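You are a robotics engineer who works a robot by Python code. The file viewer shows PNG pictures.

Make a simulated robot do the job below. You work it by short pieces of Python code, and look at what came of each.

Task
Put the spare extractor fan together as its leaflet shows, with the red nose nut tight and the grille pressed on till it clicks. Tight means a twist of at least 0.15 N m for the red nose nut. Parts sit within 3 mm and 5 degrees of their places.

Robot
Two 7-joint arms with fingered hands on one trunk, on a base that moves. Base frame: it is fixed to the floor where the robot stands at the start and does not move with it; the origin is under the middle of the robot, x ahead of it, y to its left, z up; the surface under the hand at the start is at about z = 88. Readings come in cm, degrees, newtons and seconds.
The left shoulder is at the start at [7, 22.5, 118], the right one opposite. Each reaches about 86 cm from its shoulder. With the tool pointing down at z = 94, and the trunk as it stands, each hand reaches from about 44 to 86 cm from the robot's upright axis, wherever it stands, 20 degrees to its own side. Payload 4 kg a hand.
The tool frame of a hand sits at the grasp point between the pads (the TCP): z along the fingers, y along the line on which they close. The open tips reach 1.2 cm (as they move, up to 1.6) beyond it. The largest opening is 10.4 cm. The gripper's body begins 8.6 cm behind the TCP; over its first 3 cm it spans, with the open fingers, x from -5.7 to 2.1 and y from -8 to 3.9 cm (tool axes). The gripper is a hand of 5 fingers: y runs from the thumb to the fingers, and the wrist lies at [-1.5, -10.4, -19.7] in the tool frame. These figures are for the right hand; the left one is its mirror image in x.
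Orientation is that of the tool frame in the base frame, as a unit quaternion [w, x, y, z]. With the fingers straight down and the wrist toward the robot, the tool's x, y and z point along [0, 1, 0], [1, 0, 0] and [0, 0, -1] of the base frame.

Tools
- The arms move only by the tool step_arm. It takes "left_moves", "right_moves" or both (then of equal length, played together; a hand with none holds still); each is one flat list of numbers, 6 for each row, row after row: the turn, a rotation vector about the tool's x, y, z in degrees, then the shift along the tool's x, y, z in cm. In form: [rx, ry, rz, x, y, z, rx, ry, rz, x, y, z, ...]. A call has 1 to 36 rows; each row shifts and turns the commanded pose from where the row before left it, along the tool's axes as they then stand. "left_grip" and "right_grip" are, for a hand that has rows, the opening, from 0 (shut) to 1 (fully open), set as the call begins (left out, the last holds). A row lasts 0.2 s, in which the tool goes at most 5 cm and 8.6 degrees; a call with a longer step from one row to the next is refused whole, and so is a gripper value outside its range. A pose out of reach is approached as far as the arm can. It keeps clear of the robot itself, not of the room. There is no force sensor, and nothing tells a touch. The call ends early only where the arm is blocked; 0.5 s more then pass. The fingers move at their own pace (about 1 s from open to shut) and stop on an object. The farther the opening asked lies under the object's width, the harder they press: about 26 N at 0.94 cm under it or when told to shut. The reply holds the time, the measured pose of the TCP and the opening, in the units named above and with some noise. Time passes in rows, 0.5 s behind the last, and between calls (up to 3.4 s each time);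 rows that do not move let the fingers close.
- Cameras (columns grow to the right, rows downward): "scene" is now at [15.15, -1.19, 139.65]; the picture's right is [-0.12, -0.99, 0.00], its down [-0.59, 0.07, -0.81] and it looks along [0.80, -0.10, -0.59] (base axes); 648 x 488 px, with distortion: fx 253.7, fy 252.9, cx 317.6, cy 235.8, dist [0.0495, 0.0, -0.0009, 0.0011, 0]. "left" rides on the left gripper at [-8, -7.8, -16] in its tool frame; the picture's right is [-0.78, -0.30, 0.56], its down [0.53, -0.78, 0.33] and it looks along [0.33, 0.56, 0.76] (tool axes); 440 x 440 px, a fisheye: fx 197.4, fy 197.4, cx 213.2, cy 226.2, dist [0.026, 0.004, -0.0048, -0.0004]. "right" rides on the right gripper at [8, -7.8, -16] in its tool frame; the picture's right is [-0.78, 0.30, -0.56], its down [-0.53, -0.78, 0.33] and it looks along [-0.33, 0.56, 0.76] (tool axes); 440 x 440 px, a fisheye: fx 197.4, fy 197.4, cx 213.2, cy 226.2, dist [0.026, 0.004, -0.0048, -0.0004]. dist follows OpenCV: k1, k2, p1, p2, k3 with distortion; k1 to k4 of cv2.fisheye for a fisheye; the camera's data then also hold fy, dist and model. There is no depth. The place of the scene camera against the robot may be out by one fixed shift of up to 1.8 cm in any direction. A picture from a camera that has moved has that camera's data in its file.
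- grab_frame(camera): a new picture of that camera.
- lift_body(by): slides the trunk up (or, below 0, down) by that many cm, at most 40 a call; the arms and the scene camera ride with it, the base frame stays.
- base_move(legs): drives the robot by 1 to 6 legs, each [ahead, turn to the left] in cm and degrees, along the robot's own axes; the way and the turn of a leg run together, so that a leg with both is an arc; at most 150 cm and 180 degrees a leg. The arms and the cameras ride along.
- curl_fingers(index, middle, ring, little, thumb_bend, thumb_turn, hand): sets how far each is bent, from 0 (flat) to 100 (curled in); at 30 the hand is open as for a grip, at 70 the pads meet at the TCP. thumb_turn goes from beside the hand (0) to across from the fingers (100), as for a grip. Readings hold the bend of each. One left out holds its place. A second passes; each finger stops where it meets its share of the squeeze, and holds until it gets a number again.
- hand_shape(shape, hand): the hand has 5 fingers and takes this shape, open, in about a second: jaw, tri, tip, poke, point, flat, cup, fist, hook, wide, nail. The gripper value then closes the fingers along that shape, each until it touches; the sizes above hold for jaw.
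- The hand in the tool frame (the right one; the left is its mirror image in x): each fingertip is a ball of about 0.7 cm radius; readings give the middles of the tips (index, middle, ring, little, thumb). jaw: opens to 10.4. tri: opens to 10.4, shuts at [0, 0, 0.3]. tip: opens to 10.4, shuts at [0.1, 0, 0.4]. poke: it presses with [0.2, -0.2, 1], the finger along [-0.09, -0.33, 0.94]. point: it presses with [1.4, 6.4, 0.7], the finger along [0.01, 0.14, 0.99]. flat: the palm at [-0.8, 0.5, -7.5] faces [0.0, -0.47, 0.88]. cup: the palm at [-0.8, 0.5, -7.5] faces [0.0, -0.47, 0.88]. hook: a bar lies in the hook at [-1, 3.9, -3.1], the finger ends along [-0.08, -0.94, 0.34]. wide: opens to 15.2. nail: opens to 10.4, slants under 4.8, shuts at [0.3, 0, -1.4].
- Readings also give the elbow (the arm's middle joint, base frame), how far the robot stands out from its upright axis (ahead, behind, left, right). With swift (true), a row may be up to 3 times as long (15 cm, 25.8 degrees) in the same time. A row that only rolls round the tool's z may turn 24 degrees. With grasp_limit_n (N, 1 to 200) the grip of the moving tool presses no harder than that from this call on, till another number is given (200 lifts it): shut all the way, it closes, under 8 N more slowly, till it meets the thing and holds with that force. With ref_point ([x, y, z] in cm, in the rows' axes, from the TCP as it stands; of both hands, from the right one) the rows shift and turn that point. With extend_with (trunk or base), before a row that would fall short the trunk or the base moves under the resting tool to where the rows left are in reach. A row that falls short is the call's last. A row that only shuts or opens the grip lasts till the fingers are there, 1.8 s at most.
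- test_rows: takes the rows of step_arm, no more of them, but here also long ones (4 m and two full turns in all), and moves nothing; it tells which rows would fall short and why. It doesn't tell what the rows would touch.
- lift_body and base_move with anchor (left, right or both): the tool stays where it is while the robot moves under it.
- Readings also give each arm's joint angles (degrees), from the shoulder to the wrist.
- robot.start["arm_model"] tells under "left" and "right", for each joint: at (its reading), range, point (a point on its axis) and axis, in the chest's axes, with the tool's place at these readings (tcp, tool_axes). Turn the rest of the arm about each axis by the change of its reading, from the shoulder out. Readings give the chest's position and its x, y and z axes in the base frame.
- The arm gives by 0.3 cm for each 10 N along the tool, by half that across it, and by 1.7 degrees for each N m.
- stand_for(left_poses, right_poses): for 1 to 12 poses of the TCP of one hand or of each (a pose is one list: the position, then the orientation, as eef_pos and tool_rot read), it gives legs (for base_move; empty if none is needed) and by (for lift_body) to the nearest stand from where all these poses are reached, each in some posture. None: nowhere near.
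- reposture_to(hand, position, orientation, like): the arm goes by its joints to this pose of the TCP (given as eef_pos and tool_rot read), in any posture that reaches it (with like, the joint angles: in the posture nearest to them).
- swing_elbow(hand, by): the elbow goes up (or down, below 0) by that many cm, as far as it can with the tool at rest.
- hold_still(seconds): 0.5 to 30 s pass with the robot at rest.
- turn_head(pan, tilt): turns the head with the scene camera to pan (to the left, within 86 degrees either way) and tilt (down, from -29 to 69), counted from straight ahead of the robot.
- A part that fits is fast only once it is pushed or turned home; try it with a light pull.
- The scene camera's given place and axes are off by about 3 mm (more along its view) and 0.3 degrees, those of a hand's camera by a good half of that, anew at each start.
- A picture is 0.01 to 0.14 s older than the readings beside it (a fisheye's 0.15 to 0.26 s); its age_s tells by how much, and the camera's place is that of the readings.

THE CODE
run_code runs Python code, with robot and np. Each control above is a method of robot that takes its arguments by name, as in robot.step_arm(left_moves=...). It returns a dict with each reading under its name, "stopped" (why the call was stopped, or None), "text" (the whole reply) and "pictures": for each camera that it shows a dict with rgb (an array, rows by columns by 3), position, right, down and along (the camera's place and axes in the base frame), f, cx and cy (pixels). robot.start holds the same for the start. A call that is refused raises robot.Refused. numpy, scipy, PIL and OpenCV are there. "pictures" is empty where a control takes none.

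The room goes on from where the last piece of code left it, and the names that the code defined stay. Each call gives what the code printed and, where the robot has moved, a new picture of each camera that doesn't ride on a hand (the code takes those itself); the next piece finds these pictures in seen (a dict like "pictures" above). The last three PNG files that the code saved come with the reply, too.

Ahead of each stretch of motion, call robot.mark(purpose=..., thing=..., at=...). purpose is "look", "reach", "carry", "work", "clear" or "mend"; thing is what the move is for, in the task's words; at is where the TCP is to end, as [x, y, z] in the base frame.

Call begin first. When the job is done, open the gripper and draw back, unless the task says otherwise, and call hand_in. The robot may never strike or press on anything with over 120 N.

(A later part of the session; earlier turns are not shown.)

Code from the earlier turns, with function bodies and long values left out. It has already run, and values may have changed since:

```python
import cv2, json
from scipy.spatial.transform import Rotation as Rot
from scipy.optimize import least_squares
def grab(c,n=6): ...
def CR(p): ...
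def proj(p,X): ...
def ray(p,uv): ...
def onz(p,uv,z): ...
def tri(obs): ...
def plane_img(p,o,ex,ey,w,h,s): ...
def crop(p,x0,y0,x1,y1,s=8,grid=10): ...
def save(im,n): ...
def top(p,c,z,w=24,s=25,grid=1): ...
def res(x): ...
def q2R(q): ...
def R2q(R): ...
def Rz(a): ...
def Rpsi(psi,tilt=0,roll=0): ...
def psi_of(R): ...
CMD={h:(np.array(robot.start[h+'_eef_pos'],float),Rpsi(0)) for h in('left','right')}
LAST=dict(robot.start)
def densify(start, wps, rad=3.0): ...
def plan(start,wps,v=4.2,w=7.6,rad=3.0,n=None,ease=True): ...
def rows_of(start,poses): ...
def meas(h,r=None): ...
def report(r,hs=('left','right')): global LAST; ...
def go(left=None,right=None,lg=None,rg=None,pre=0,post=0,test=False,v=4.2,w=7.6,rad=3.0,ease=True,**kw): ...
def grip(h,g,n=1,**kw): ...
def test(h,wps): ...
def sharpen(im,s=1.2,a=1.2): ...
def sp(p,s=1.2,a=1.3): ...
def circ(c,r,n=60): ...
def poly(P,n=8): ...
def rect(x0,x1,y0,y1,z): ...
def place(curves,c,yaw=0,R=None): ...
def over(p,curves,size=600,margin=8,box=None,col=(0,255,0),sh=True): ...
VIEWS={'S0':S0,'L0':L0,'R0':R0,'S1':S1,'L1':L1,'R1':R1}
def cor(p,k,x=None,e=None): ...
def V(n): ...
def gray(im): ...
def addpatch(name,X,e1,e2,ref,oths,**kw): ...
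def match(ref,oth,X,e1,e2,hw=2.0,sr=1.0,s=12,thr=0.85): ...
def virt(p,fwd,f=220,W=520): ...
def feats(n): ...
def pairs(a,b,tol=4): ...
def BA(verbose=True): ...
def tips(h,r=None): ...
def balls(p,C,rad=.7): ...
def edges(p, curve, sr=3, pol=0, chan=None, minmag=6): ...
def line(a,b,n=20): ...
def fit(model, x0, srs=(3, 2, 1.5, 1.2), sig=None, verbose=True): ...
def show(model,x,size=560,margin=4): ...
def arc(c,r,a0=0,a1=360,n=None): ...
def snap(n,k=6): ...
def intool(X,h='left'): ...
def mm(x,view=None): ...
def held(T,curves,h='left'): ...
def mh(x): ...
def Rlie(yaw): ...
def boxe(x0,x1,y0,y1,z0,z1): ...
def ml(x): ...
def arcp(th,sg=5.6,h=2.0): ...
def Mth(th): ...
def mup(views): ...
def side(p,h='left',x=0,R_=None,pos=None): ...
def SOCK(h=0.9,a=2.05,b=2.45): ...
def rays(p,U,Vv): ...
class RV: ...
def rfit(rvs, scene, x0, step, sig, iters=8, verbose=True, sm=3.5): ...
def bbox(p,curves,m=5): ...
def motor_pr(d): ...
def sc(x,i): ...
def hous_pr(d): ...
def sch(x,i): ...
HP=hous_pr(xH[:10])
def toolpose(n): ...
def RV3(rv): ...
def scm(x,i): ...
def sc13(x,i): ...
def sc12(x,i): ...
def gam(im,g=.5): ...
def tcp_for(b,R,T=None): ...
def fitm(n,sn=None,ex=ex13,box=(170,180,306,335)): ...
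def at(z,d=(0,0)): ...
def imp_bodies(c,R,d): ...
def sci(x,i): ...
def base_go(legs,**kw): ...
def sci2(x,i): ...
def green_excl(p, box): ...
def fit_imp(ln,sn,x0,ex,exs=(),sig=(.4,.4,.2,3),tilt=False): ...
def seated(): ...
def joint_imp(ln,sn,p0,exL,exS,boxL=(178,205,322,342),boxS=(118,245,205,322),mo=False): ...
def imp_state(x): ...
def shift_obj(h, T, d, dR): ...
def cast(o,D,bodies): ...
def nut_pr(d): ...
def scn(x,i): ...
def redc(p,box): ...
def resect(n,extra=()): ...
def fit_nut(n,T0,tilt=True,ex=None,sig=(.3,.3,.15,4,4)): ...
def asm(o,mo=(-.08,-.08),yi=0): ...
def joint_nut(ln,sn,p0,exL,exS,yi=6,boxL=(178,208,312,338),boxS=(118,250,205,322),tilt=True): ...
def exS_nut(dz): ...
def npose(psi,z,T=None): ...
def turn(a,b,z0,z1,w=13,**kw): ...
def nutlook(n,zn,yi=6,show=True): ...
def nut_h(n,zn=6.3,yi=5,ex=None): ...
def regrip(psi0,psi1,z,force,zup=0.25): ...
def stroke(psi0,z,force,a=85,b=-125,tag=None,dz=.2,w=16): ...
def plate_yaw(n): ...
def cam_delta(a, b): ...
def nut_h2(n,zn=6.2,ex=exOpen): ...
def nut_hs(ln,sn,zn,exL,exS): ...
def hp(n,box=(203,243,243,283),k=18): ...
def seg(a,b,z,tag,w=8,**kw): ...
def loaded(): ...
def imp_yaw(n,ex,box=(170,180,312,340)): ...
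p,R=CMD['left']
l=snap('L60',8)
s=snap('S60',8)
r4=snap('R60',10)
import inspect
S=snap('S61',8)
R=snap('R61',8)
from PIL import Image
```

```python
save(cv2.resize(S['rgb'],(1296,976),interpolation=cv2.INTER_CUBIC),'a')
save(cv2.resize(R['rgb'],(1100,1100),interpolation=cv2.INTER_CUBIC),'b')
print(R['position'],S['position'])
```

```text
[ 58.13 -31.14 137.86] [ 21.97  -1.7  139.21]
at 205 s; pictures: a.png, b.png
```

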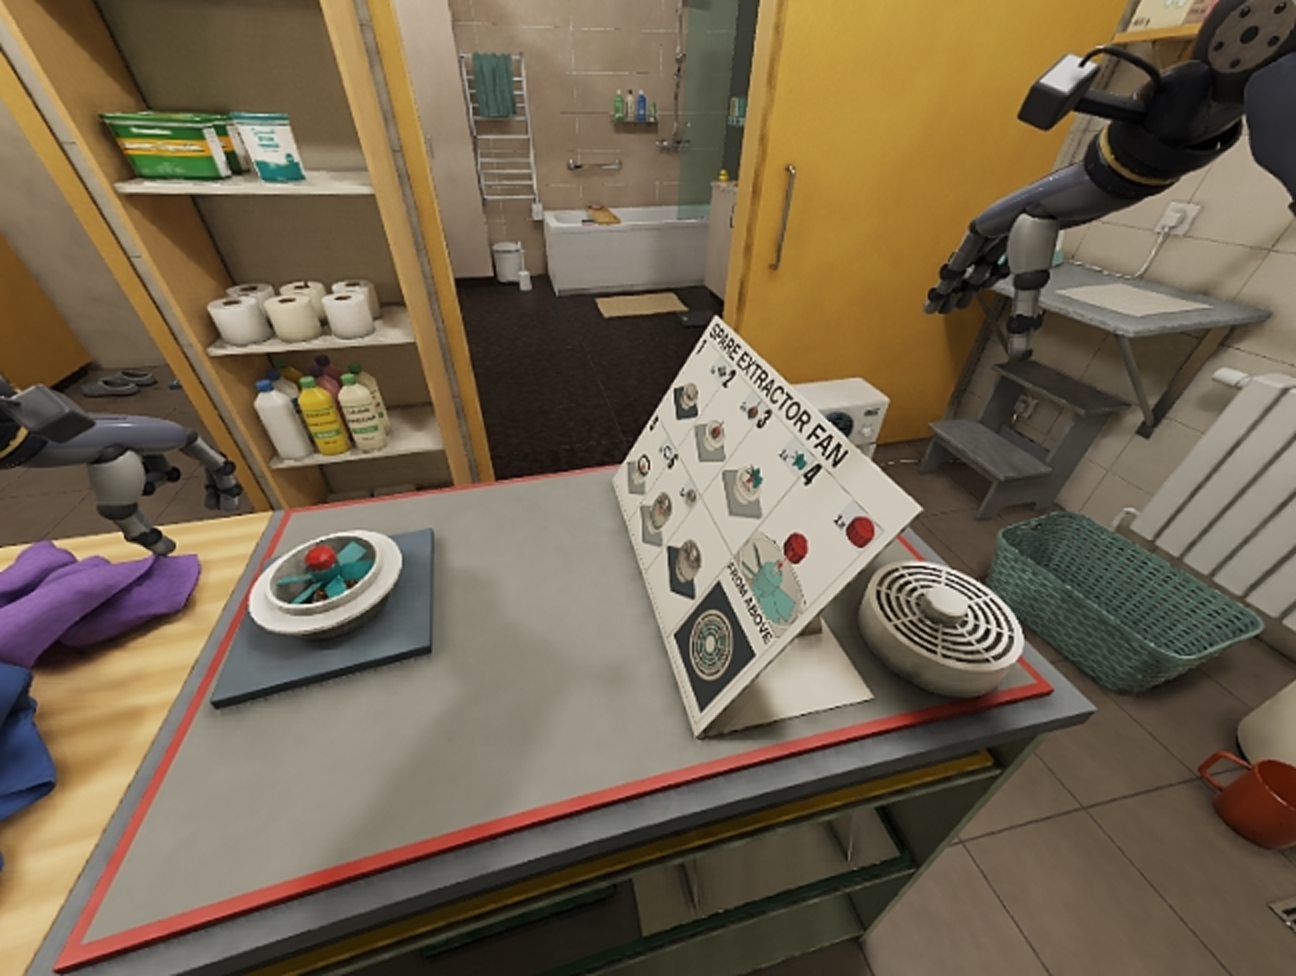

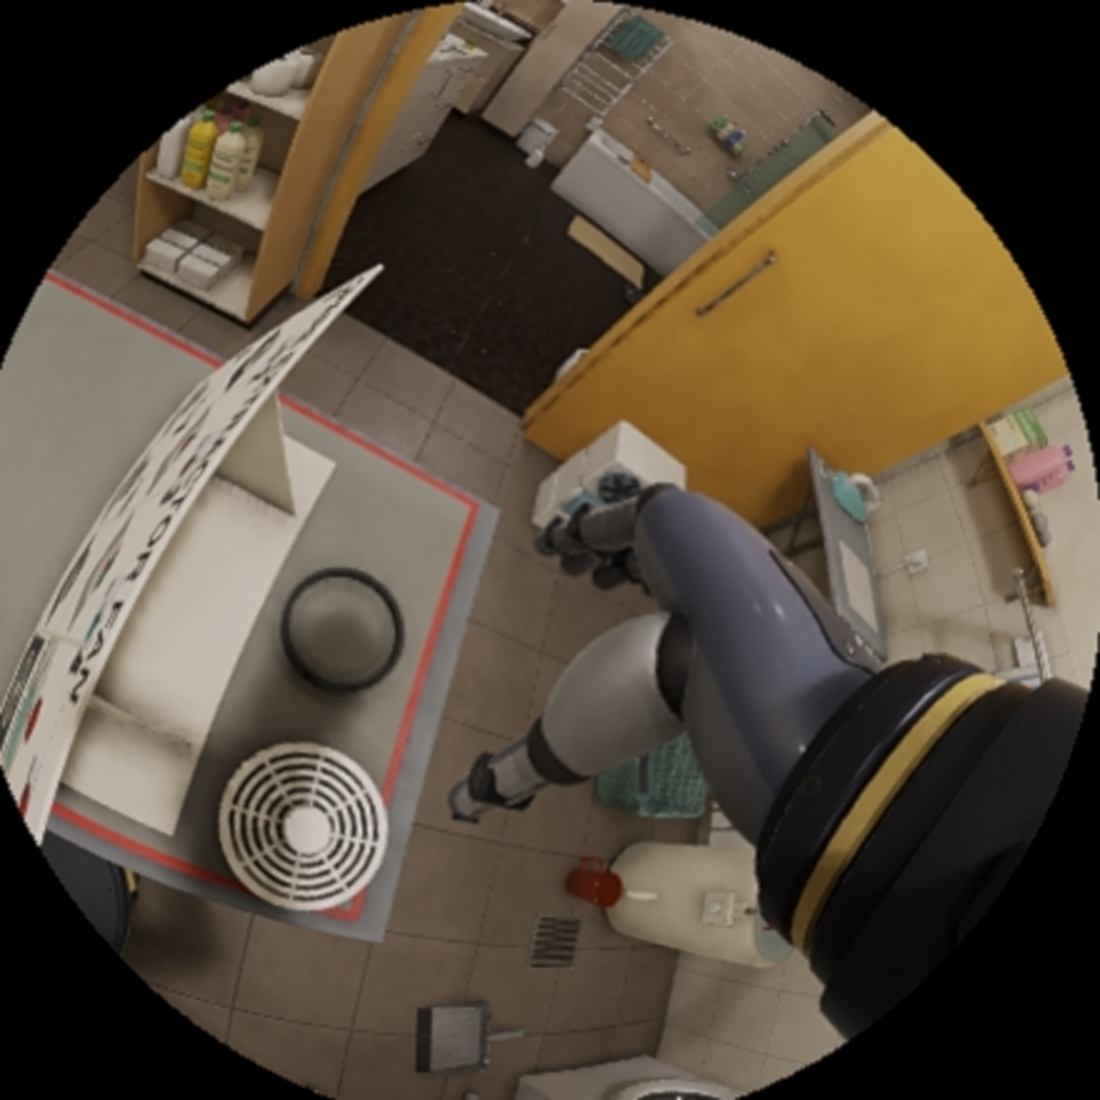

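```python
a=crop(sp(V('R61')),100,215,175,290,10);b=crop(sp(V('R61')),80,290,165,375,750/85)
save(np.hstack([a[:750,:750],b[:750,:750]]),'a')
save(crop(sp(V('S61')),420,270,530,360,10),'b')
for n in ['R0','R1','R2','R3','R60','R61']:
    p=V(n);print(n,p['position'],proj(p,np.array([[73.7,-35.2,89],[55,-41,92]])))
save(np.hstack([over(V(n),[circ((73.7,-35.2,89),6.3),circ((55,-41,92.5),7.5)],600) for n in ['R1','R2','R3']]),'c')
```

```text
R0 [ 50.52  -2.02 133.43] [[240.04 274.13]
 [245.46 341.37]]
R1 [ 52.14 -31.07 138.04] [[147.77 232.67]
 [138.4  307.83]]
R2 [ 52.16 -31.02 138.05] [[147.71 232.63]
 [138.37 307.79]]
R3 [ 52.2  -31.02 138.1 ] [[147.57 232.79]
 [138.22 307.91]]
R60 [ 58.13 -31.14 137.86] [[137.01 251.23]
 [127.67 331.74]]
R61 [ 58.13 -31.14 137.86] [[137.01 251.23]
 [127.67 331.74]]
at 205 s; pictures: a.png, b.png, c.png
```

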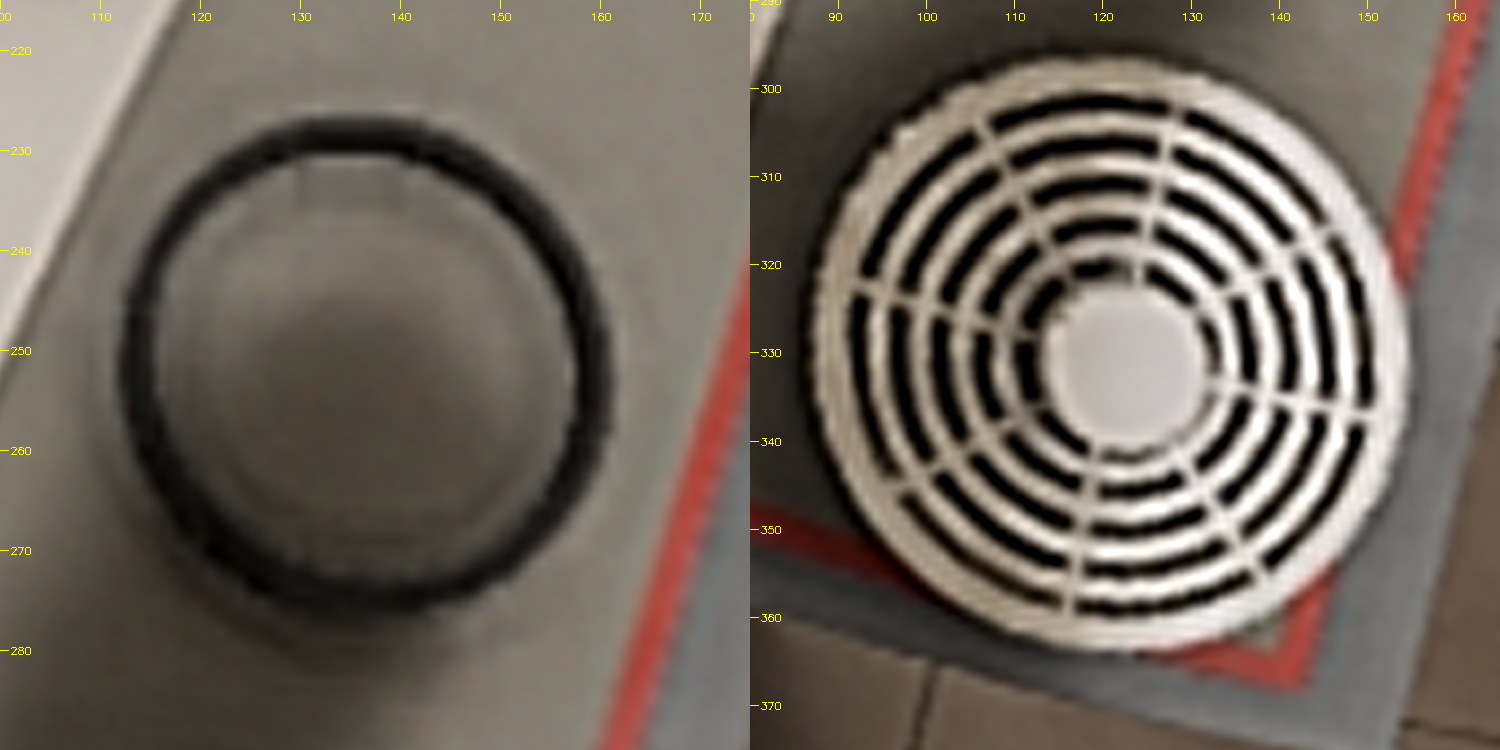

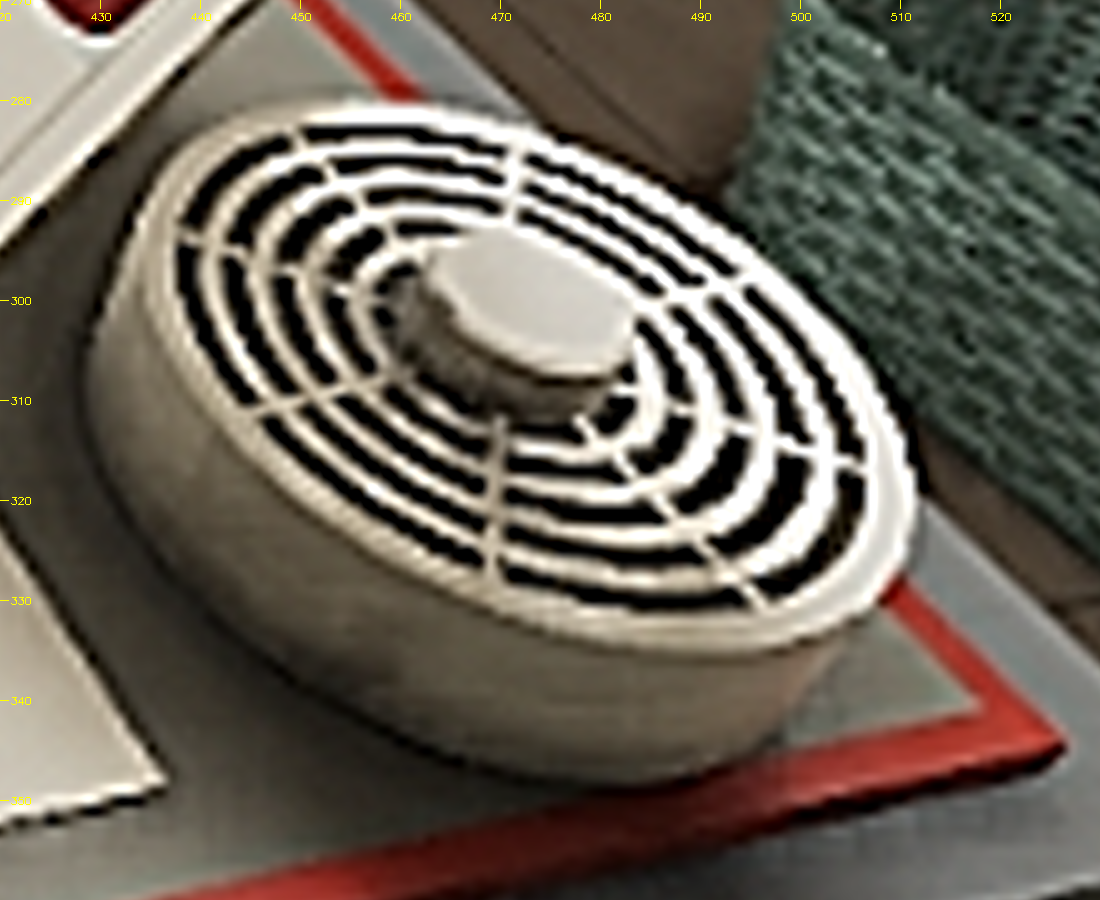

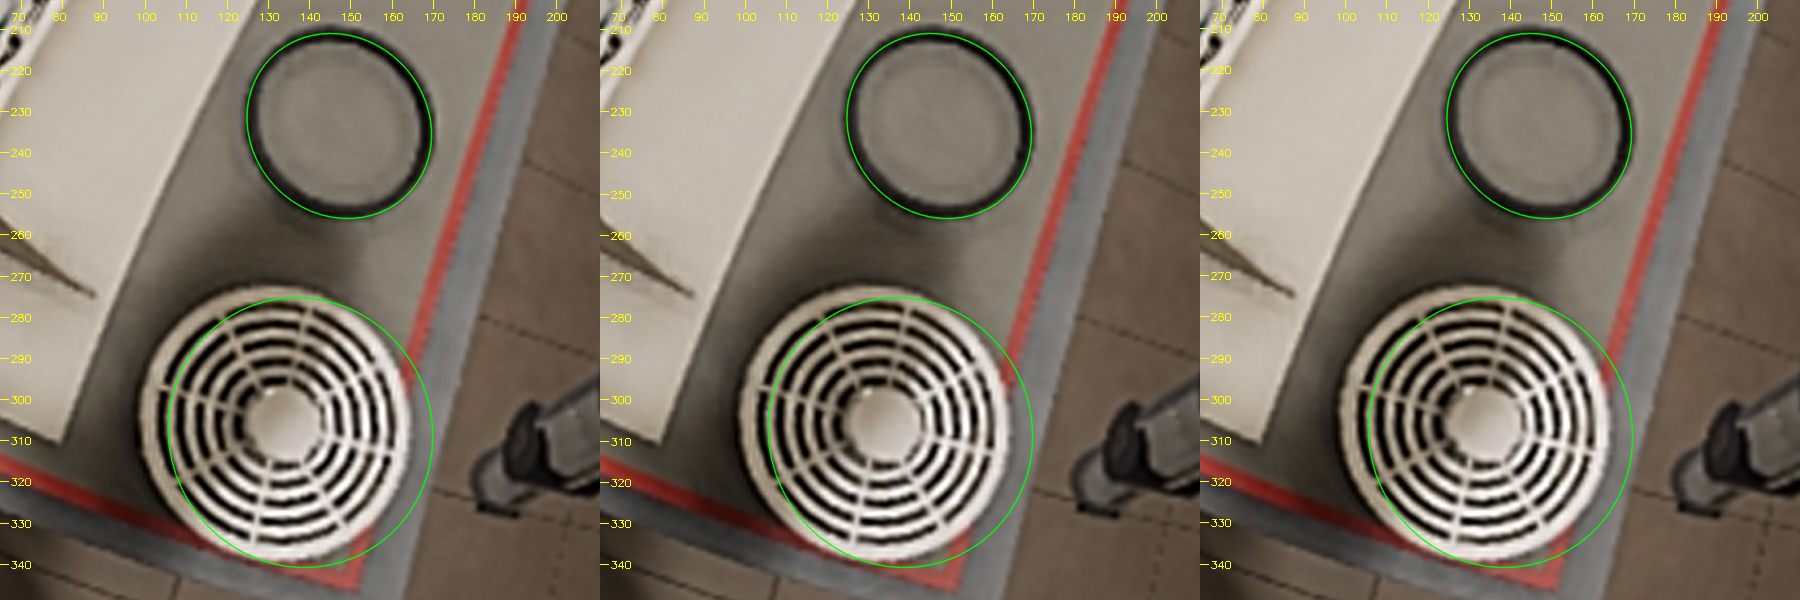

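```python
def grille_prims(ro=7.6,H=5.0,ri=6.6,rk=2.05,hk=1.8,t=0.4,w=0.5):
    P=[('cyl',(ri,ro,0,H)),('cyl',(0,rk,H-t,H+hk))]
    return P
# edge fit
def gm(x):
    cx,cy,H,ro,rk,hk=x[:6];out=[]
    for n in ['R1','R61','S61','S1']:
        p=V(n)
        out.append((p,arc((cx,cy,88.67+H),ro),0))
    return out
for n in ['R1','R61','S0','S1','S61']:
    print(n,V(n)['position'])
k=tri([(V('R61'),(122.7,331.0)),(V('R1'),(133.7,306.3)),(V('S61'),(473.3,300.0))]);print(k)
k=tri([(V('R61'),(122.7,331.0)),(V('S61'),(473.3,300.0))]);print(k)
# leaflet rectified
o=np.array([88,-20.7,115.4]);ex=np.array([47.7,-25.5,115.4])-o;ey=np.array([87.3,-5.6,88.6])-o
ims=[]
for n in ['R0','L0','S61','L60']:
    ims.append(plane_img(sp(V(n)),o,ex/np.linalg.norm(ex),ey/np.linalg.norm(ey),41,31,22))
save(np.vstack([np.hstack(ims[:2]),np.hstack(ims[2:])]),'a')
```

```text
R1 [ 52.14 -31.07 138.04]
R61 [ 58.13 -31.14 137.86]
S0 [ 16.    -1.69 138.82]
S1 [ 16.    -1.73 138.73]
S61 [ 21.97  -1.7  139.21]
(array([ 54.75, -39.39,  94.97]), [[-0.1, 0.8], [0.5, -0.2], [-0.8, -0.1]])
(array([ 54.82, -39.47,  94.89]), [[0.3, 0.6], [-0.7, -0.2]])
at 205 s; pictures: a.png
```

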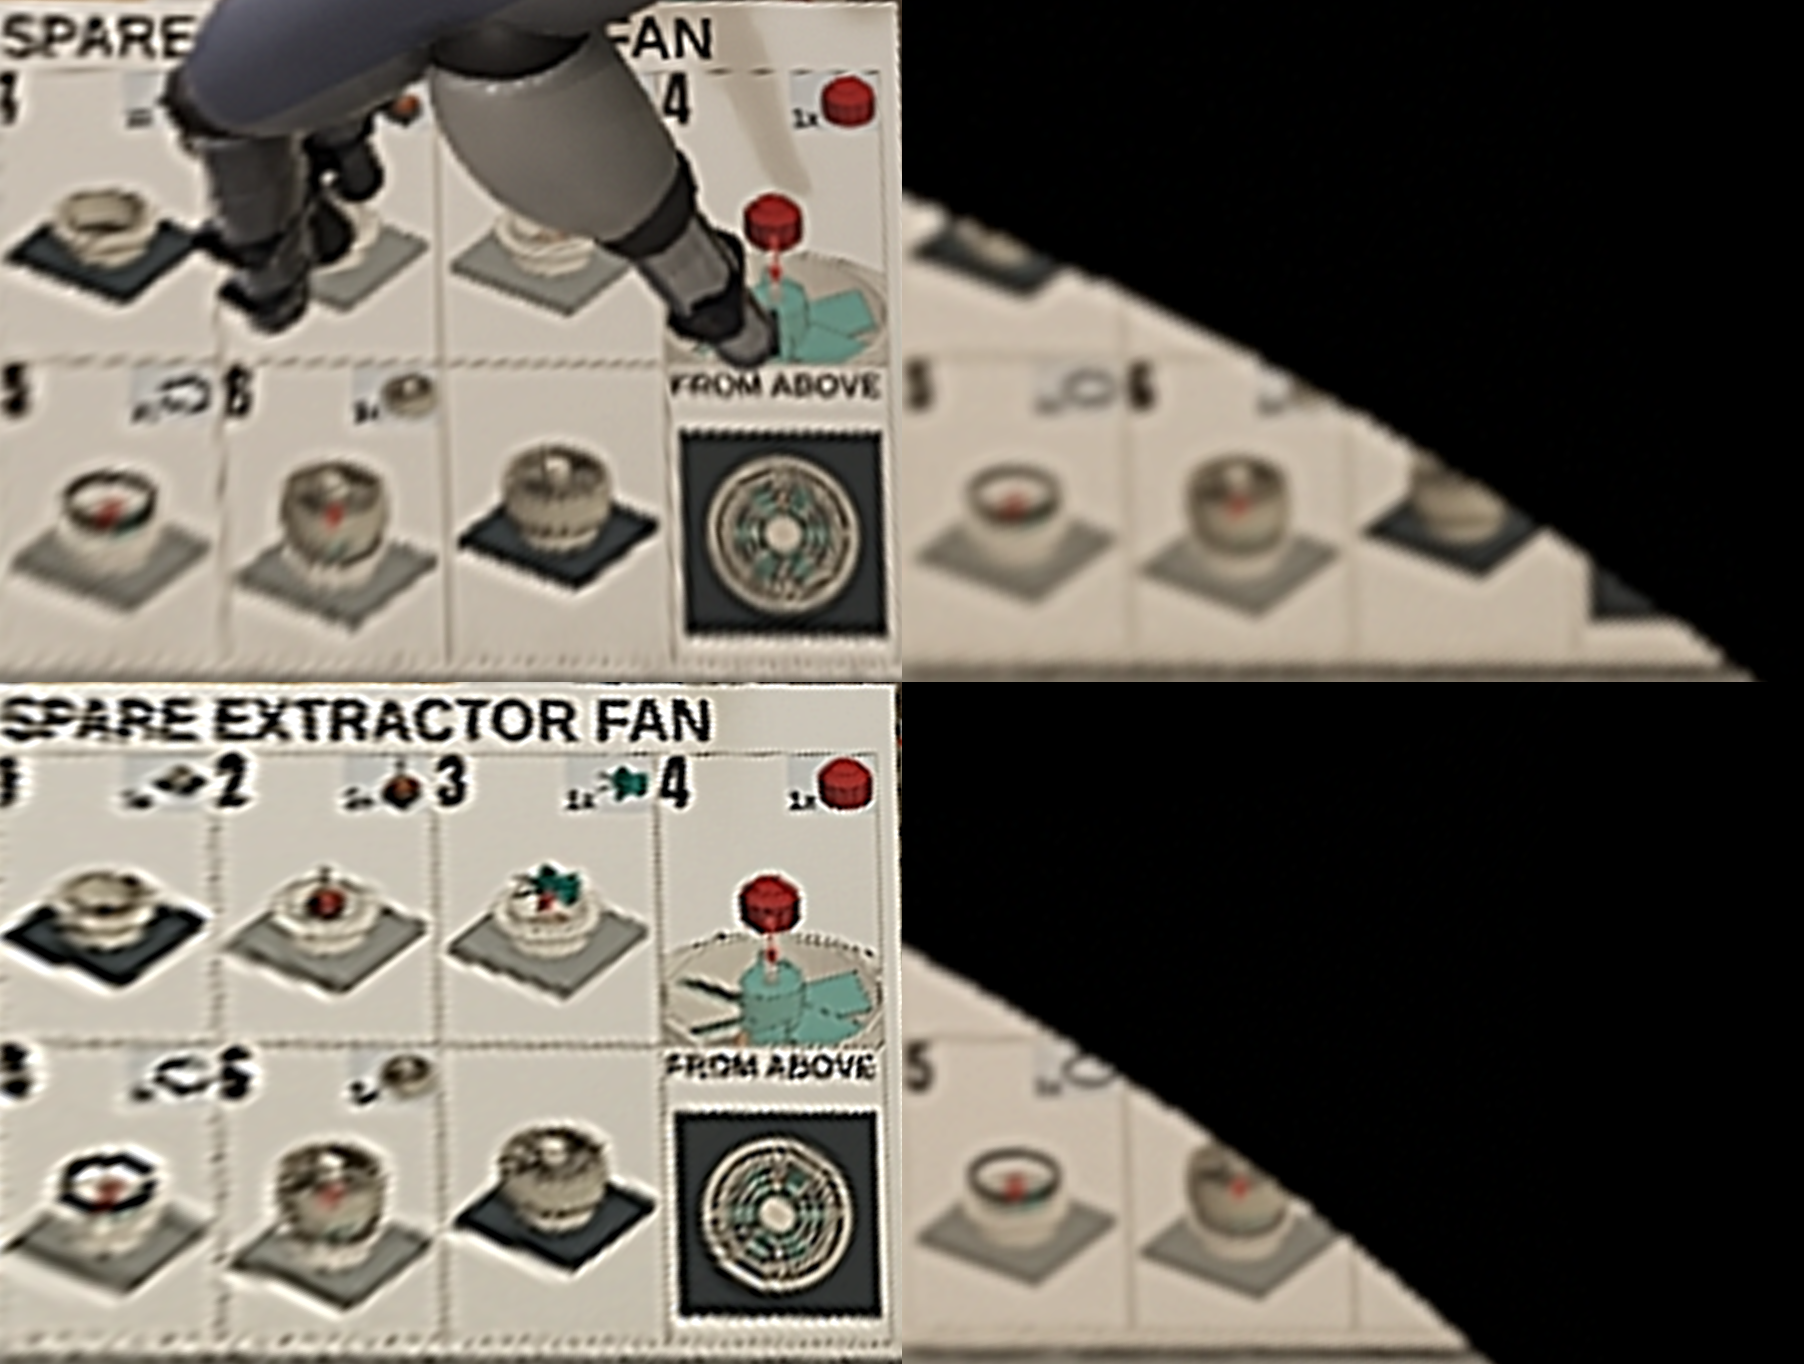

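```python
print(HP)
TZ=88.67
def ring_b(c,ri,ro,h,R=None): return (np.array(c,float),np.eye(3) if R is None else R,[('cyl',(ri,ro,0,h))])
names=['R1','R61']
rvs=[]
for n in names:
    p=V(n);rvs.append(RV(p,bbox(p,[circ((73.7,-35.2,89),6.5)],4)))
def sc(x,i): 
    return [ring_b((x[0]+(x[5] if i==0 else 0),x[1]+(x[6] if i==0 else 0),TZ),x[2],x[3],x[4])]
x=rfit(rvs,sc,[73.7,-35.25,5.65,6.3,.8,0,0],[.08,.08,.06,.06,.1,.08,.08],[1,1,1,1,1,.4,.4],iters=12)
save(np.vstack([v.pic(sc(x,i),450) for i,v in enumerate(rvs)]),'a')
```

```text
[('box', (-10, 10, -10, 10, -1.3, 0)), ('box', (np.float64(2.1178845818607037), np.float64(2.550116050491863), np.float64(-2.1178845818607037), np.float64(2.1178845818607037), 0, np.float64(0.8630625484698813))), ('box', (np.float64(-2.550116050491863), np.float64(-2.1178845818607037), np.float64(-2.1178845818607037), np.float64(2.1178845818607037), 0, np.float64(0.8630625484698813))), ('box', (np.float64(-2.1178845818607037), np.float64(2.1178845818607037), np.float64(2.1178845818607037), np.float64(2.550116050491863), 0, np.float64(0.8630625484698813))), ('box', (np.float64(0.6705585859661594), np.float64(2.1178845818607037), np.float64(-2.550116050491863), np.float64(-2.1178845818607037), 0, np.float64(0.8630625484698813))), ('box', (np.float64(-2.1178845818607037), np.float64(-0.6705585859661594), np.float64(-2.550116050491863), np.float64(-2.1178845818607037), 0, np.float64(0.8630625484698813))), ('box', (np.float64(0.6705585859661594), np.float64(1.102790054597319), -3.75, np.float64(-2.550116050491863), 0, np.float64(0.8630625484698813))), ('box', (np.float64(-1.102790054597319), np.float64(-0.6705585859661594), -3.75, np.float64(-2.550116050491863), 0, np.float64(0.8630625484698813))), ('cyl', (np.float64(5.17791393441756), np.float64(5.611065843755133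), 0, np.float64(5.265861963836816))), ('cyl', (np.float64(5.611065843755133), np.float64(7.592010231439965), np.float64(3.5076156220465213), np.float64(3.9209506218040526)))]
it 8 res 0.0148 [73.68, -35.18, 5.77, 6.31, 0.96, 0.07, 0.1] 
  sd [0.02, 0.02, 0.01, 0.02, 0.05, 0.02, 0.02]
at 205 s; pictures: a.png
```

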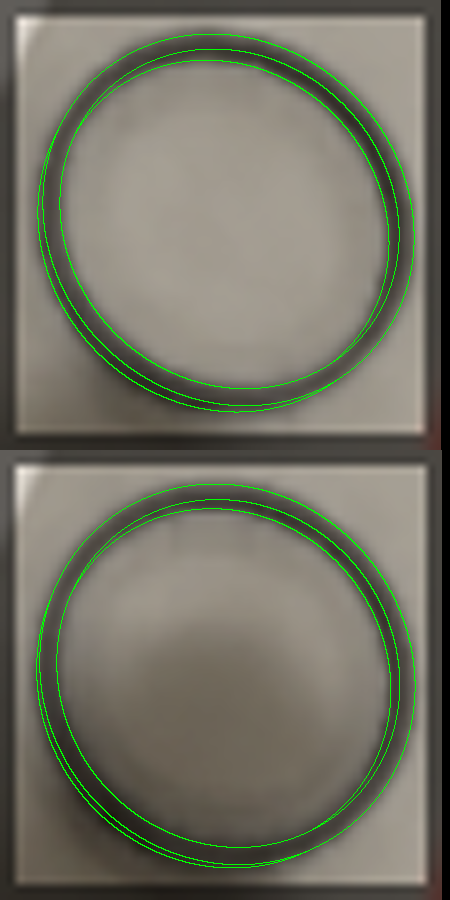

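```python
RC=np.array([73.7,-35.15,TZ])
for psi in [15,25]:
    test('right',[((73.7,-35.6,104),Rpsi(psi)),((73.7,-35.15,89.5),Rpsi(psi))])
def quat(R):
    q=Rot.from_matrix(R).as_quat();return [float(q[3]),float(q[0]),float(q[1]),float(q[2])]
for psi in [10,25,45,60]:
    r=robot.stand_for(right_poses=[[66.5,28.5,95.2]+quat(Rpsi(psi)),[66.5,28.5,106]+quat(Rpsi(psi))]);print(psi,r['text'])
def grille_b(c,yaw=0,ro=7.7,H=4.6,ri=6.75,rk=2.05,hk=1.7,R=None,t=.35,w=.5,full=True):
    P=[('cyl',(ri,ro,0,H)),('cyl',(0,rk,H-t,H+hk))]
    R=np.eye(3) if R is None else R
    B=[]
    if full:
        for k in range(1,5):
            r=rk+(ri+w/2-rk+w/2)*k/5-w/2
            P.append(('cyl',(r-w/2,r+w/2,H-t,H)))
        for a in (0,45):
            B.append((np.array(c,float),R@Rz(yaw+a),[('box',(-ri,ri,-.15,.15,H-t,H+.01)),('box',(-.15,.15,-ri,ri,H-t,H+.01))]))
    return [(np.array(c,float),R@Rz(yaw),P)]+B
save(np.hstack([top(sp(V(n)),(54.8,-39.45),93.2,18,36) for n in ['R1','R61','S61']]),'a')
```

```text
right hand would fall short: row 1, 2 (row 1: joint 7 at its end (1 is at the shoulder); short by 2.0 cm and 2.0 degrees; another posture of the arm reaches the last pose; with extend_with the robot looks for a place from which the rows are in reach)
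right fingertips at the last pose, as now bent (base frame): [[79.0, -33.0, 89.1], [79.5, -34.7, 89.0], [80.0, -36.3, 89.4], [80.2, -37.8, 91.3], [67.8, -36.7, 89.2]]
right hand would fall short: row 1, 2 (row 1: joint 7 at its end (1 is at the shoulder); short by 8.7 cm and 12.0 degrees; another posture of the arm reaches the last pose; with extend_with the robot looks for a place from which the rows are in reach)
right fingertips at the last pose, as now bent (base frame): [[78.5, -32.1, 89.1], [79.4, -33.6, 89.0], [80.1, -35.2, 89.4], [80.5, -36.6, 91.3], [68.2, -37.6, 89.2]]
10 legs: [[0.0, -90.0], [-22.5, 0.0], [0.0, 90.0]]
by: 0.0
25 legs: [[0.0, -90.0], [-22.5, 0.0], [0.0, 90.0]]
by: 0.0
45 legs: [[0.0, -90.0], [-15.0, 0.0], [0.0, 105.0]]
by: 0.0
60 legs: [[0.0, -90.0], [-15.0, 0.0], [0.0, 105.0]]
by: 0.0
at 205 s; pictures: scene, a.png
```

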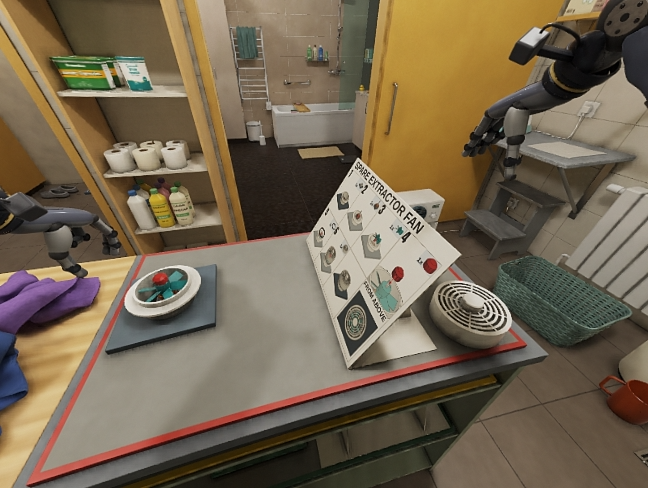

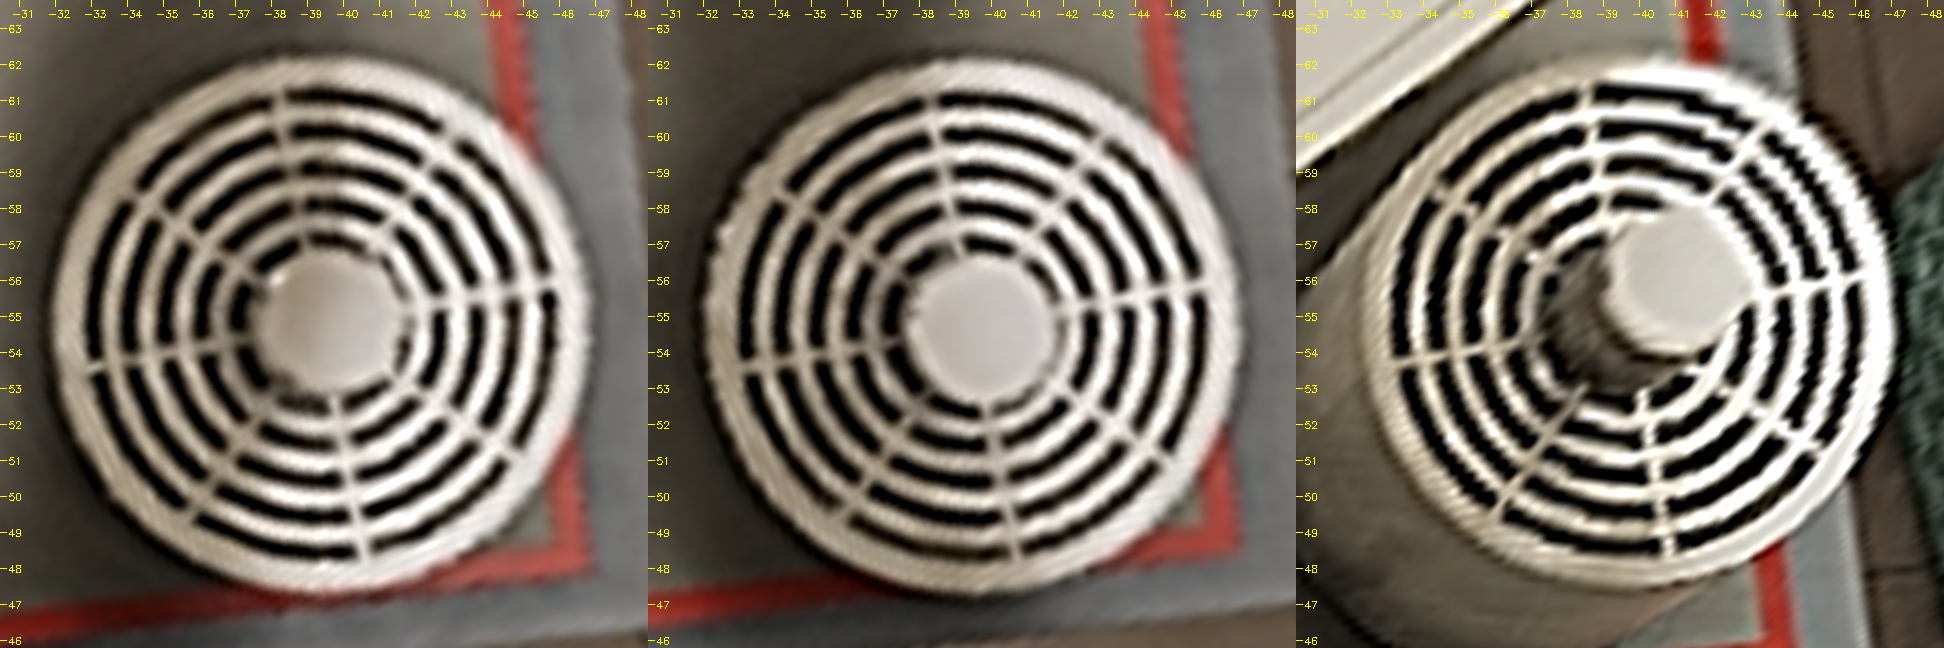

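```python
AM=robot.start['arm_model']['right']
def fk(q,am=AM):
    R=np.eye(3);t=np.zeros(3);pts=[]
    for j in range(7):
        a=np.array(am['axis'][j]);p=np.array(am['point'][j]);pts.append(R@p+t)
        Q=Rot.from_rotvec(a/np.linalg.norm(a)*np.radians(q[j]-am['at'][j])).as_matrix()
        t=R@(p-Q@p)+t;R=R@Q
    return R@np.array(am['tcp'])+t,R@np.array(am['tool_axes']).T,pts
q0=np.array(LAST['right_joint angles']);ch=np.array(LAST['chest position'])
p,R_,pts=fk(q0);print(p+ch,R_.round(2),pts[3]+ch,pts[5]+ch)
def ik(P,R,hd,ez,q0=q0,ch=np.array([5.95,0,118.45])):
    Q=Rz(hd)
    def f(q):
        p,Rr,pts=fk(q);return np.r_[Q@p+ch-P,Rot.from_matrix(Q@Rr@R.T).as_rotvec()*30,(pts[3][2]+ch[2]-ez)*.3]
    s=least_squares(f,q0);p,Rr,pts=fk(s.x)
    return s.x,Q@pts[3]+ch,Q@pts[5]+ch,np.abs(s.fun).max()
for nm,P,hd,psis in [('ring',(73.7,-35.15,89.6),0,[0,8]),('grille',(54.8,-39.45,95.3),20,[-10,0,8]),('grille',(54.8,-39.45,95.3),15,[0,8]),('hous',(66.5,28.5,95.3),20,[35,45,55]),('hous',(66.5,28.5,95.3),15,[45])]:
    for psi in psis:
        for ez in [105,115,125]:
            q,e,w,r=ik(np.array(P),Rpsi(psi),hd,ez);print(nm,hd,psi,ez,q.round(0),e.round(0),w.round(0),round(r,2))
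# camera body extent
pc,Rc=meas('right')
S=V('S61')
def tl(X): return pc+np.array(X)@Rc.T
cr=np.array([-0.78,0.30,-0.56]);cd=np.array([-0.53,-0.78,0.33]);ca=np.array([-0.33,0.56,0.76]);c0=np.array([8,-7.8,-16])
def cambox(a=2.1,b=2.1,d=2.3):
    C=[c0+i*a*cr+j*b*cd-k*d*ca for k in(0,1) for i,j in((-1,-1),(1,-1),(1,1),(-1,1))]
    return np.array(C)
C=tl(cambox());print(cambox().max(0),cambox().min(0))
save(over(S,[C[[0,1,2,3,0]],C[[4,5,6,7,4]]]+[C[[i,i+4]] for i in range(4)],800,30),'a')
```

```text
[ 65.98 -38.96 121.99] [[ 0.  1. -0.]
 [ 1. -0.  0.]
 [ 0. -0. -1.]] [ 32.58 -48.76 122.51] [ 55.54 -40.47 141.72]
ring 0 0 105 [  54.   44.  -44.   75. -131.   65. -160.] [ 34. -45. 105.] [ 63. -37. 109.] 0.0
ring 0 0 115 [  81.   52.  -92.   75. -113.   47. -147.] [ 35. -47. 115.] [ 63. -37. 109.] 0.0
ring 0 0 125 [ 109.   42. -141.   76.  -91.   25. -139.] [ 37. -44. 125.] [ 63. -37. 109.] 0.0
ring 0 8 105 [  53.   44.  -43.   73. -125.   63. -172.] [ 34. -45. 105.] [ 64. -38. 109.] 0.0
ring 0 8 115 [  81.   52.  -92.   73. -104.   44. -161.] [ 34. -47. 115.] [ 64. -38. 109.] 0.0
ring 0 8 125 [ 109.   42. -143.   73.  -74.   22. -161.] [ 37. -44. 125.] [ 64. -38. 109.] 0.0
grille 20 -10 105 [ 132.  129. -118.  128. -126.   78. -149.] [ 16. -49. 105.] [ 44. -39. 115.] 0.0
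grille 20 -10 115 [ 101.  122. -103.  128. -121.   62. -137.] [ 16. -51. 115.] [ 44. -39. 115.] 0.0
grille 20 -10 125 [  65.  121.  -83.  128. -120.   45. -125.] [ 17. -51. 125.] [ 44. -39. 115.] 0.0
grille 20 0 105 [ 131.  129. -116.  125. -118.   75. -162.] [ 16. -49. 105.] [ 44. -41. 115.] 0.0
grille 20 0 115 [ 101.  123. -103.  125. -113.   57. -152.] [ 15. -51. 115.] [ 44. -41. 115.] 0.0
grille 20 0 125 [  66.  122.  -84.  125. -111.   39. -142.] [ 17. -51. 125.] [ 44. -41. 115.] 0.0
grille 20 8 105 [ 131.  129. -115.  123. -112.   73. -172.] [ 16. -49. 105.] [ 45. -42. 115.] 0.0
grille 20 8 115 [ 101.  123. -102.  123. -106.   54. -165.] [ 15. -51. 115.] [ 45. -42. 115.] 0.0
grille 20 8 125 [  66.  122.  -84.  123. -101.   35. -159.] [ 17. -51. 125.] [ 45. -42. 115.] 0.0
grille 15 0 105 [ 140.  123. -127.  124. -120.   75. -159.] [ 16. -50. 105.] [ 44. -41. 115.] 0.0
grille 15 0 115 [ 104.  114. -106.  124. -115.   58. -149.] [ 16. -53. 115.] [ 44. -41. 115.] 0.0
grille 15 0 125 [  58.  114.  -75.  124. -113.   40. -139.] [ 17. -52. 125.] [ 44. -41. 115.] 0.0
grille 15 8 105 [ 140.  123. -125.  122. -114.   74. -169.] [ 16. -50. 105.] [ 45. -42. 115.] 0.0
grille 15 8 115 [ 104.  115. -106.  122. -108.   55. -162.] [ 15. -53. 115.] [ 45. -42. 115.] 0.0
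grille 15 8 125 [  59.  114.  -76.  122. -103.   36. -154.] [ 17. -52. 125.] [ 45. -42. 115.] 0.0
hous 20 35 105 [  64.   -2.  -50.   66. -154.   80. -147.] [ 47.  -6. 105.] [ 59.  21. 115.] 0.0
hous 20 35 115 [  84.    6.  -86.   66. -125.   65. -129.] [ 52.  -9. 115.] [ 59.  21. 115.] 0.0
hous 20 35 125 [ 103.    2. -120.   66.  -99.   46. -119.] [ 50.  -7. 125.] [ 59.  21. 115.] 0.0
hous 20 45 105 [  64.   -1.  -49.   66. -148.   77. -158.] [ 48.  -7. 105.] [ 60.  20. 115.] 0.0
hous 20 45 115 [  84.    8.  -86.   66. -119.   60. -141.] [ 52. -10. 115.] [ 60.  20. 115.] 0.0
hous 20 45 125 [ 103.    3. -120.   66.  -92.   40. -134.] [ 51.  -8. 125.] [ 60.  20. 115.] 0.0
hous 20 55 105 [  64.   -0.  -46.   64. -142.   75. -171.] [ 48.  -7. 105.] [ 62.  19. 115.] 0.0
hous 20 55 115 [  84.    9.  -85.   64. -112.   56. -155.] [ 52. -10. 115.] [ 62.  19. 115.] 0.0
hous 20 55 125 [ 103.    4. -122.   64.  -81.   35. -152.] [ 51.  -8. 125.] [ 62.  19. 115.] 0.0
hous 15 45 105 [  63.  -11.  -42.   58. -155.   76. -165.] [ 45.  -5. 105.] [ 60.  20. 115.] 0.0
hous 15 45 115 [  84.   -1.  -86.   58. -117.   59. -146.] [ 50.  -9. 115.] [ 60.  20. 115.] 0.0
hous 15 45 125 [ 104.   -6. -124.   58.  -82.   37. -141.] [ 48.  -7. 125.] [ 60.  20. 115.] 0.0
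[ 11.51  -5.53 -14.13] [  5.25 -11.36 -19.62]
at 205 s; pictures: a.png
```

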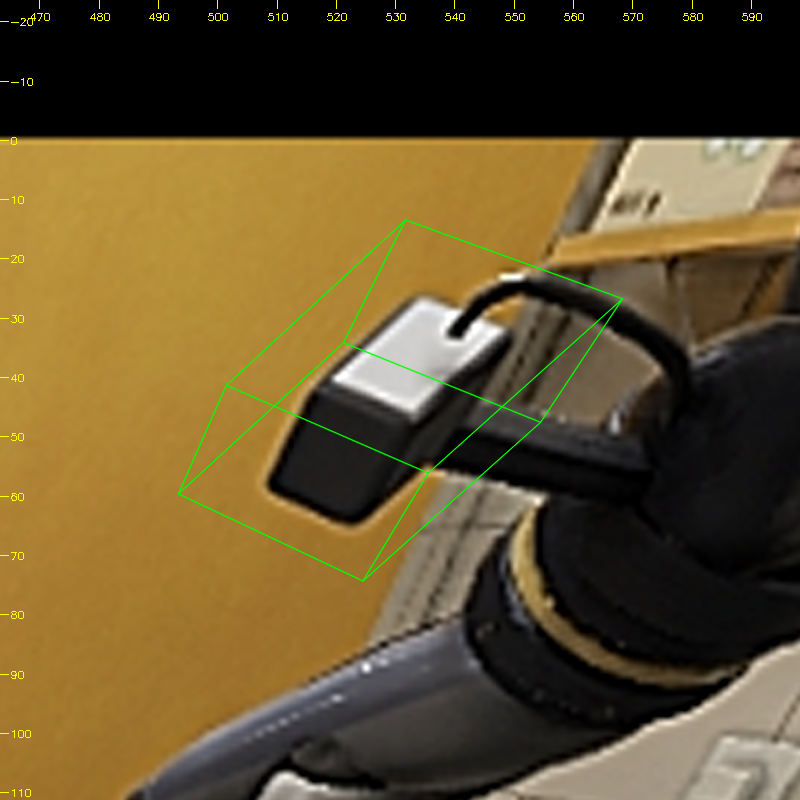

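```python
CMD['right']=(np.array([66.1,-39.0,121.95]),Rpsi(0))
wps=[(np.array([72.5,-38.0,103.]),Rpsi(4)),(np.array([73.7,-35.3,93.5]),Rpsi(5))]
t=go(right=wps+[(np.array([73.7,-35.15,89.4]),Rpsi(5))],test=True)
```

```text
10 rows: every row is in reach
right fingertips at the last pose, as now bent (base frame): [[79.3, -33.9, 89.1], [79.5, -35.6, 89.0], [79.7, -37.3, 89.4], [79.6, -38.8, 91.3], [67.7, -35.6, 89.2]]
at 205 s; pictures: scene
```

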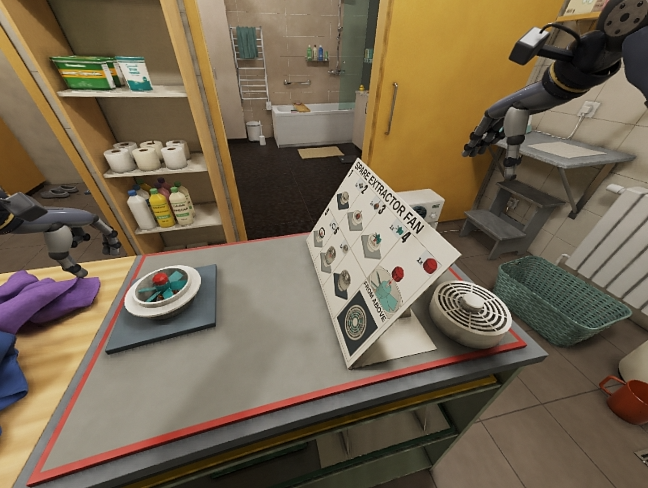

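```python
robot.mark(purpose='reach',thing='black ring',at=[73.7,-34.8,89.6])
r=robot.hand_shape(shape='wide',hand='right');report(r,['right']);print(r['right_fingertips'])
wps=[(np.array([72.5,-38.0,103.]),Rpsi(4)),(np.array([73.67,-34.9,93.5]),Rpsi(5))]
r=go(right=wps,rg=0.92);print(r['right_fingertips']);print(tips('right'))
R=snap('R62');S=snap('S62')
save(cv2.resize(sp(R)['rgb'],(1100,1100),interpolation=cv2.INTER_CUBIC),'a')
```

```text
t 206.2 stopped None base [6.18, -0.25, -0.1] chest [5.93, 0.01, 118.45]
right [ 66.05 -38.89 121.91] psi -0.0 err [-0.05  0.11 -0.04] rot err [ 0.08 -0.08  0.  ] open 15.0 bend [15.0, 17.0, 17.0, 3.0, 0.0, 100.0] 
   q [98.7, 55.6, -59.0, 79.5, -106.6, 93.9, -160.9] elbow [32.52, -49.11, 122.43]
[[0.67, 8.19, -1.28], [-1.14, 8.1, -1.13], [-2.81, 7.9, -1.38], [-4.47, 7.41, -3.49], [-0.02, -8.24, -1.41]]
t 208.5 stopped None base [6.18, -0.25, -0.1] chest [5.93, 0.01, 118.45]
right [ 73.6  -34.72  93.4 ] psi 4.9 err [-0.07  0.18 -0.1 ] rot err [-0.1   0.4  -0.06] open 14.03 bend [19.0, 20.0, 18.0, 8.0, 0.0, 100.0] 
   q [69.9, 51.2, -66.8, 76.5, -115.8, 59.3, -159.7] elbow [34.08, -46.97, 111.24]
[[0.58, 7.73, -0.91], [-1.17, 7.77, -0.79], [-2.82, 7.9, -1.2], [-4.45, 7.23, -3.08], [-0.06, -7.77, -0.87]]
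[[ 81.26 -33.47  94.25]
 [ 81.45 -35.21  94.14]
 [ 81.72 -36.85  94.55]
 [ 81.21 -38.53  96.43]
 [ 65.87 -35.45  94.33]]
at 208 s; pictures: scene, a.png
```

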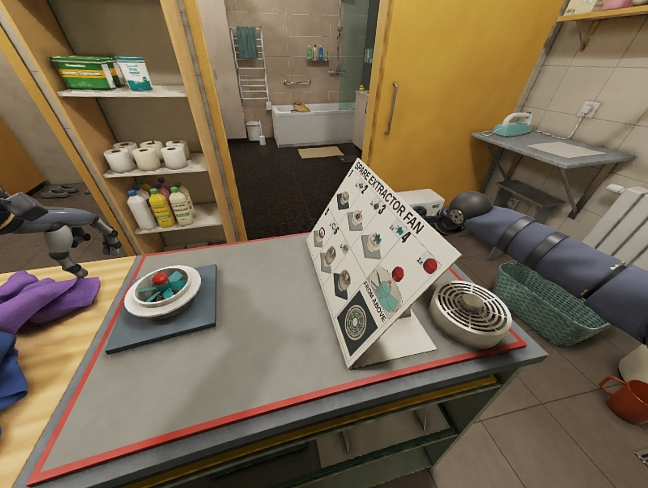

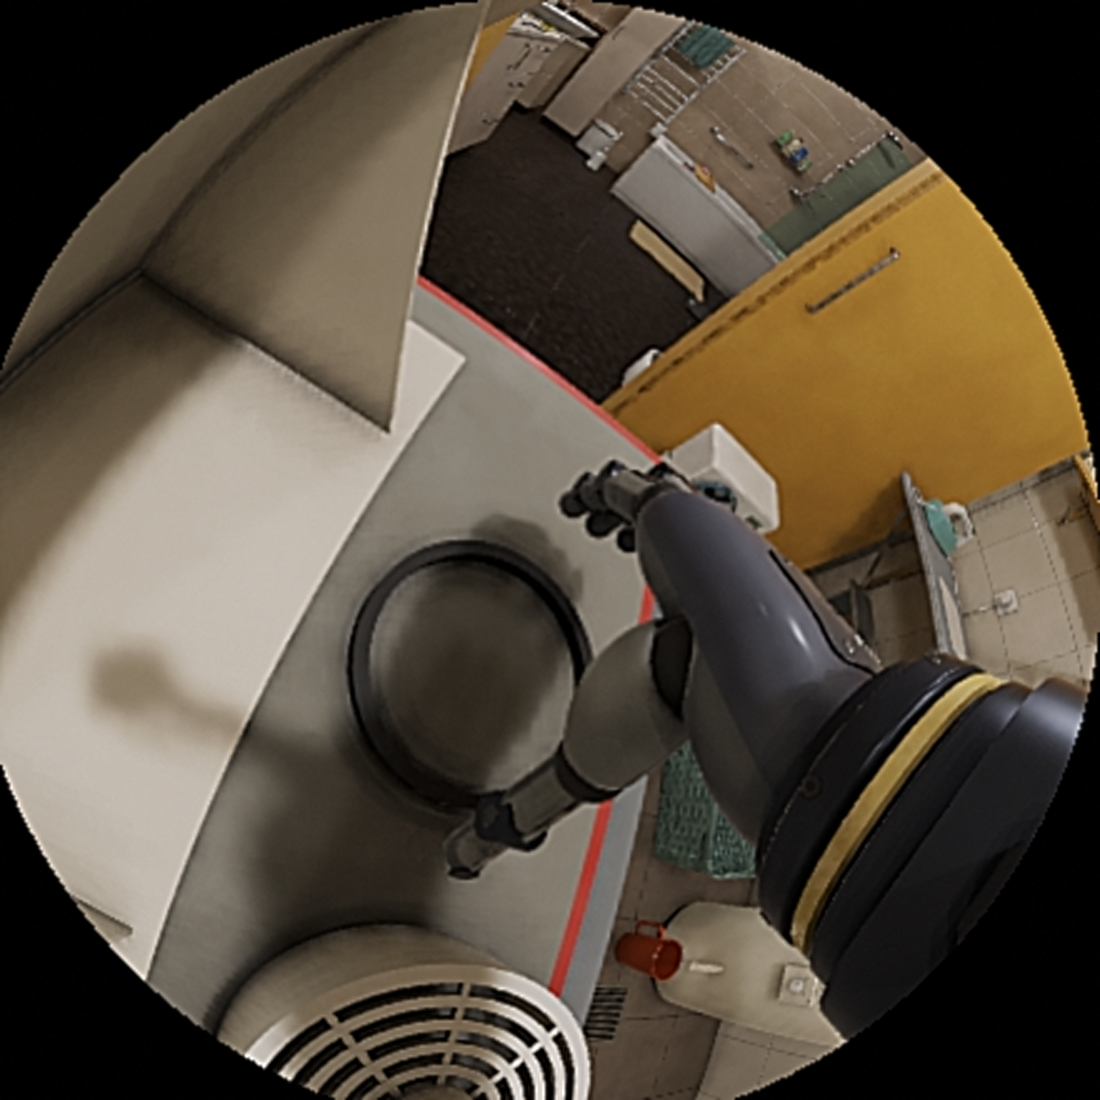

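```python
p=V('R62')
ex=[np.array([[225,285],[240,255],[300,240],[300,360],[170,360],[172,335],[192,315],[222,300]])]
rv=RV(p,bbox(p,[circ((73.7,-35.2,89),6.6)],5),ex)
rvs=[rv,rvs[0],rvs[1]] if len(rvs)==2 else [rv]+rvs[1:]
def sc(x,i):
    d=[(0,0),(x[5],x[6]),(x[7],x[8])][i]
    return [ring_b((x[0]+d[0],x[1]+d[1],x[9]),x[2],x[3],x[4])]
x=rfit(rvs,sc,[73.7,-35.15,5.77,6.31,.96,0,0,0,0,TZ],[.05,.05,.04,.04,.06,.08,.08,.08,.08,.08],[1,1,1,1,1,.2,.2,.2,.2,.2],iters=14)
T=tips('right')
a=rv.pic(sc(x,0),800)
b=over(p,[circ(t,.7) for t in T]+[circ(t,.05) for t in T],800,15)
save(np.hstack([a[:780,:800] if a.shape[1]>=800 else np.pad(a[:780],((0,0),(0,800-a.shape[1]),(0,0))),b[:min(780,a.shape[0])]]),'a')
g=dict(p);g['rgb']=np.clip((p['rgb']/255.)**.55*255*1.2,0,255).astype(np.uint8)
save(crop(sp(g),130,175,270,360,6),'b')
```

```text
it 6 res 0.0140 [73.75, -35.14, 5.66, 6.37, 0.84, -0.1, 0.08, -0.13, -0.02, 88.97] 
  sd [0.03, 0.02, 0.01, 0.01, 0.03, 0.02, 0.02, 0.02, 0.02, 0.05]
at 208 s; pictures: a.png, b.png
```

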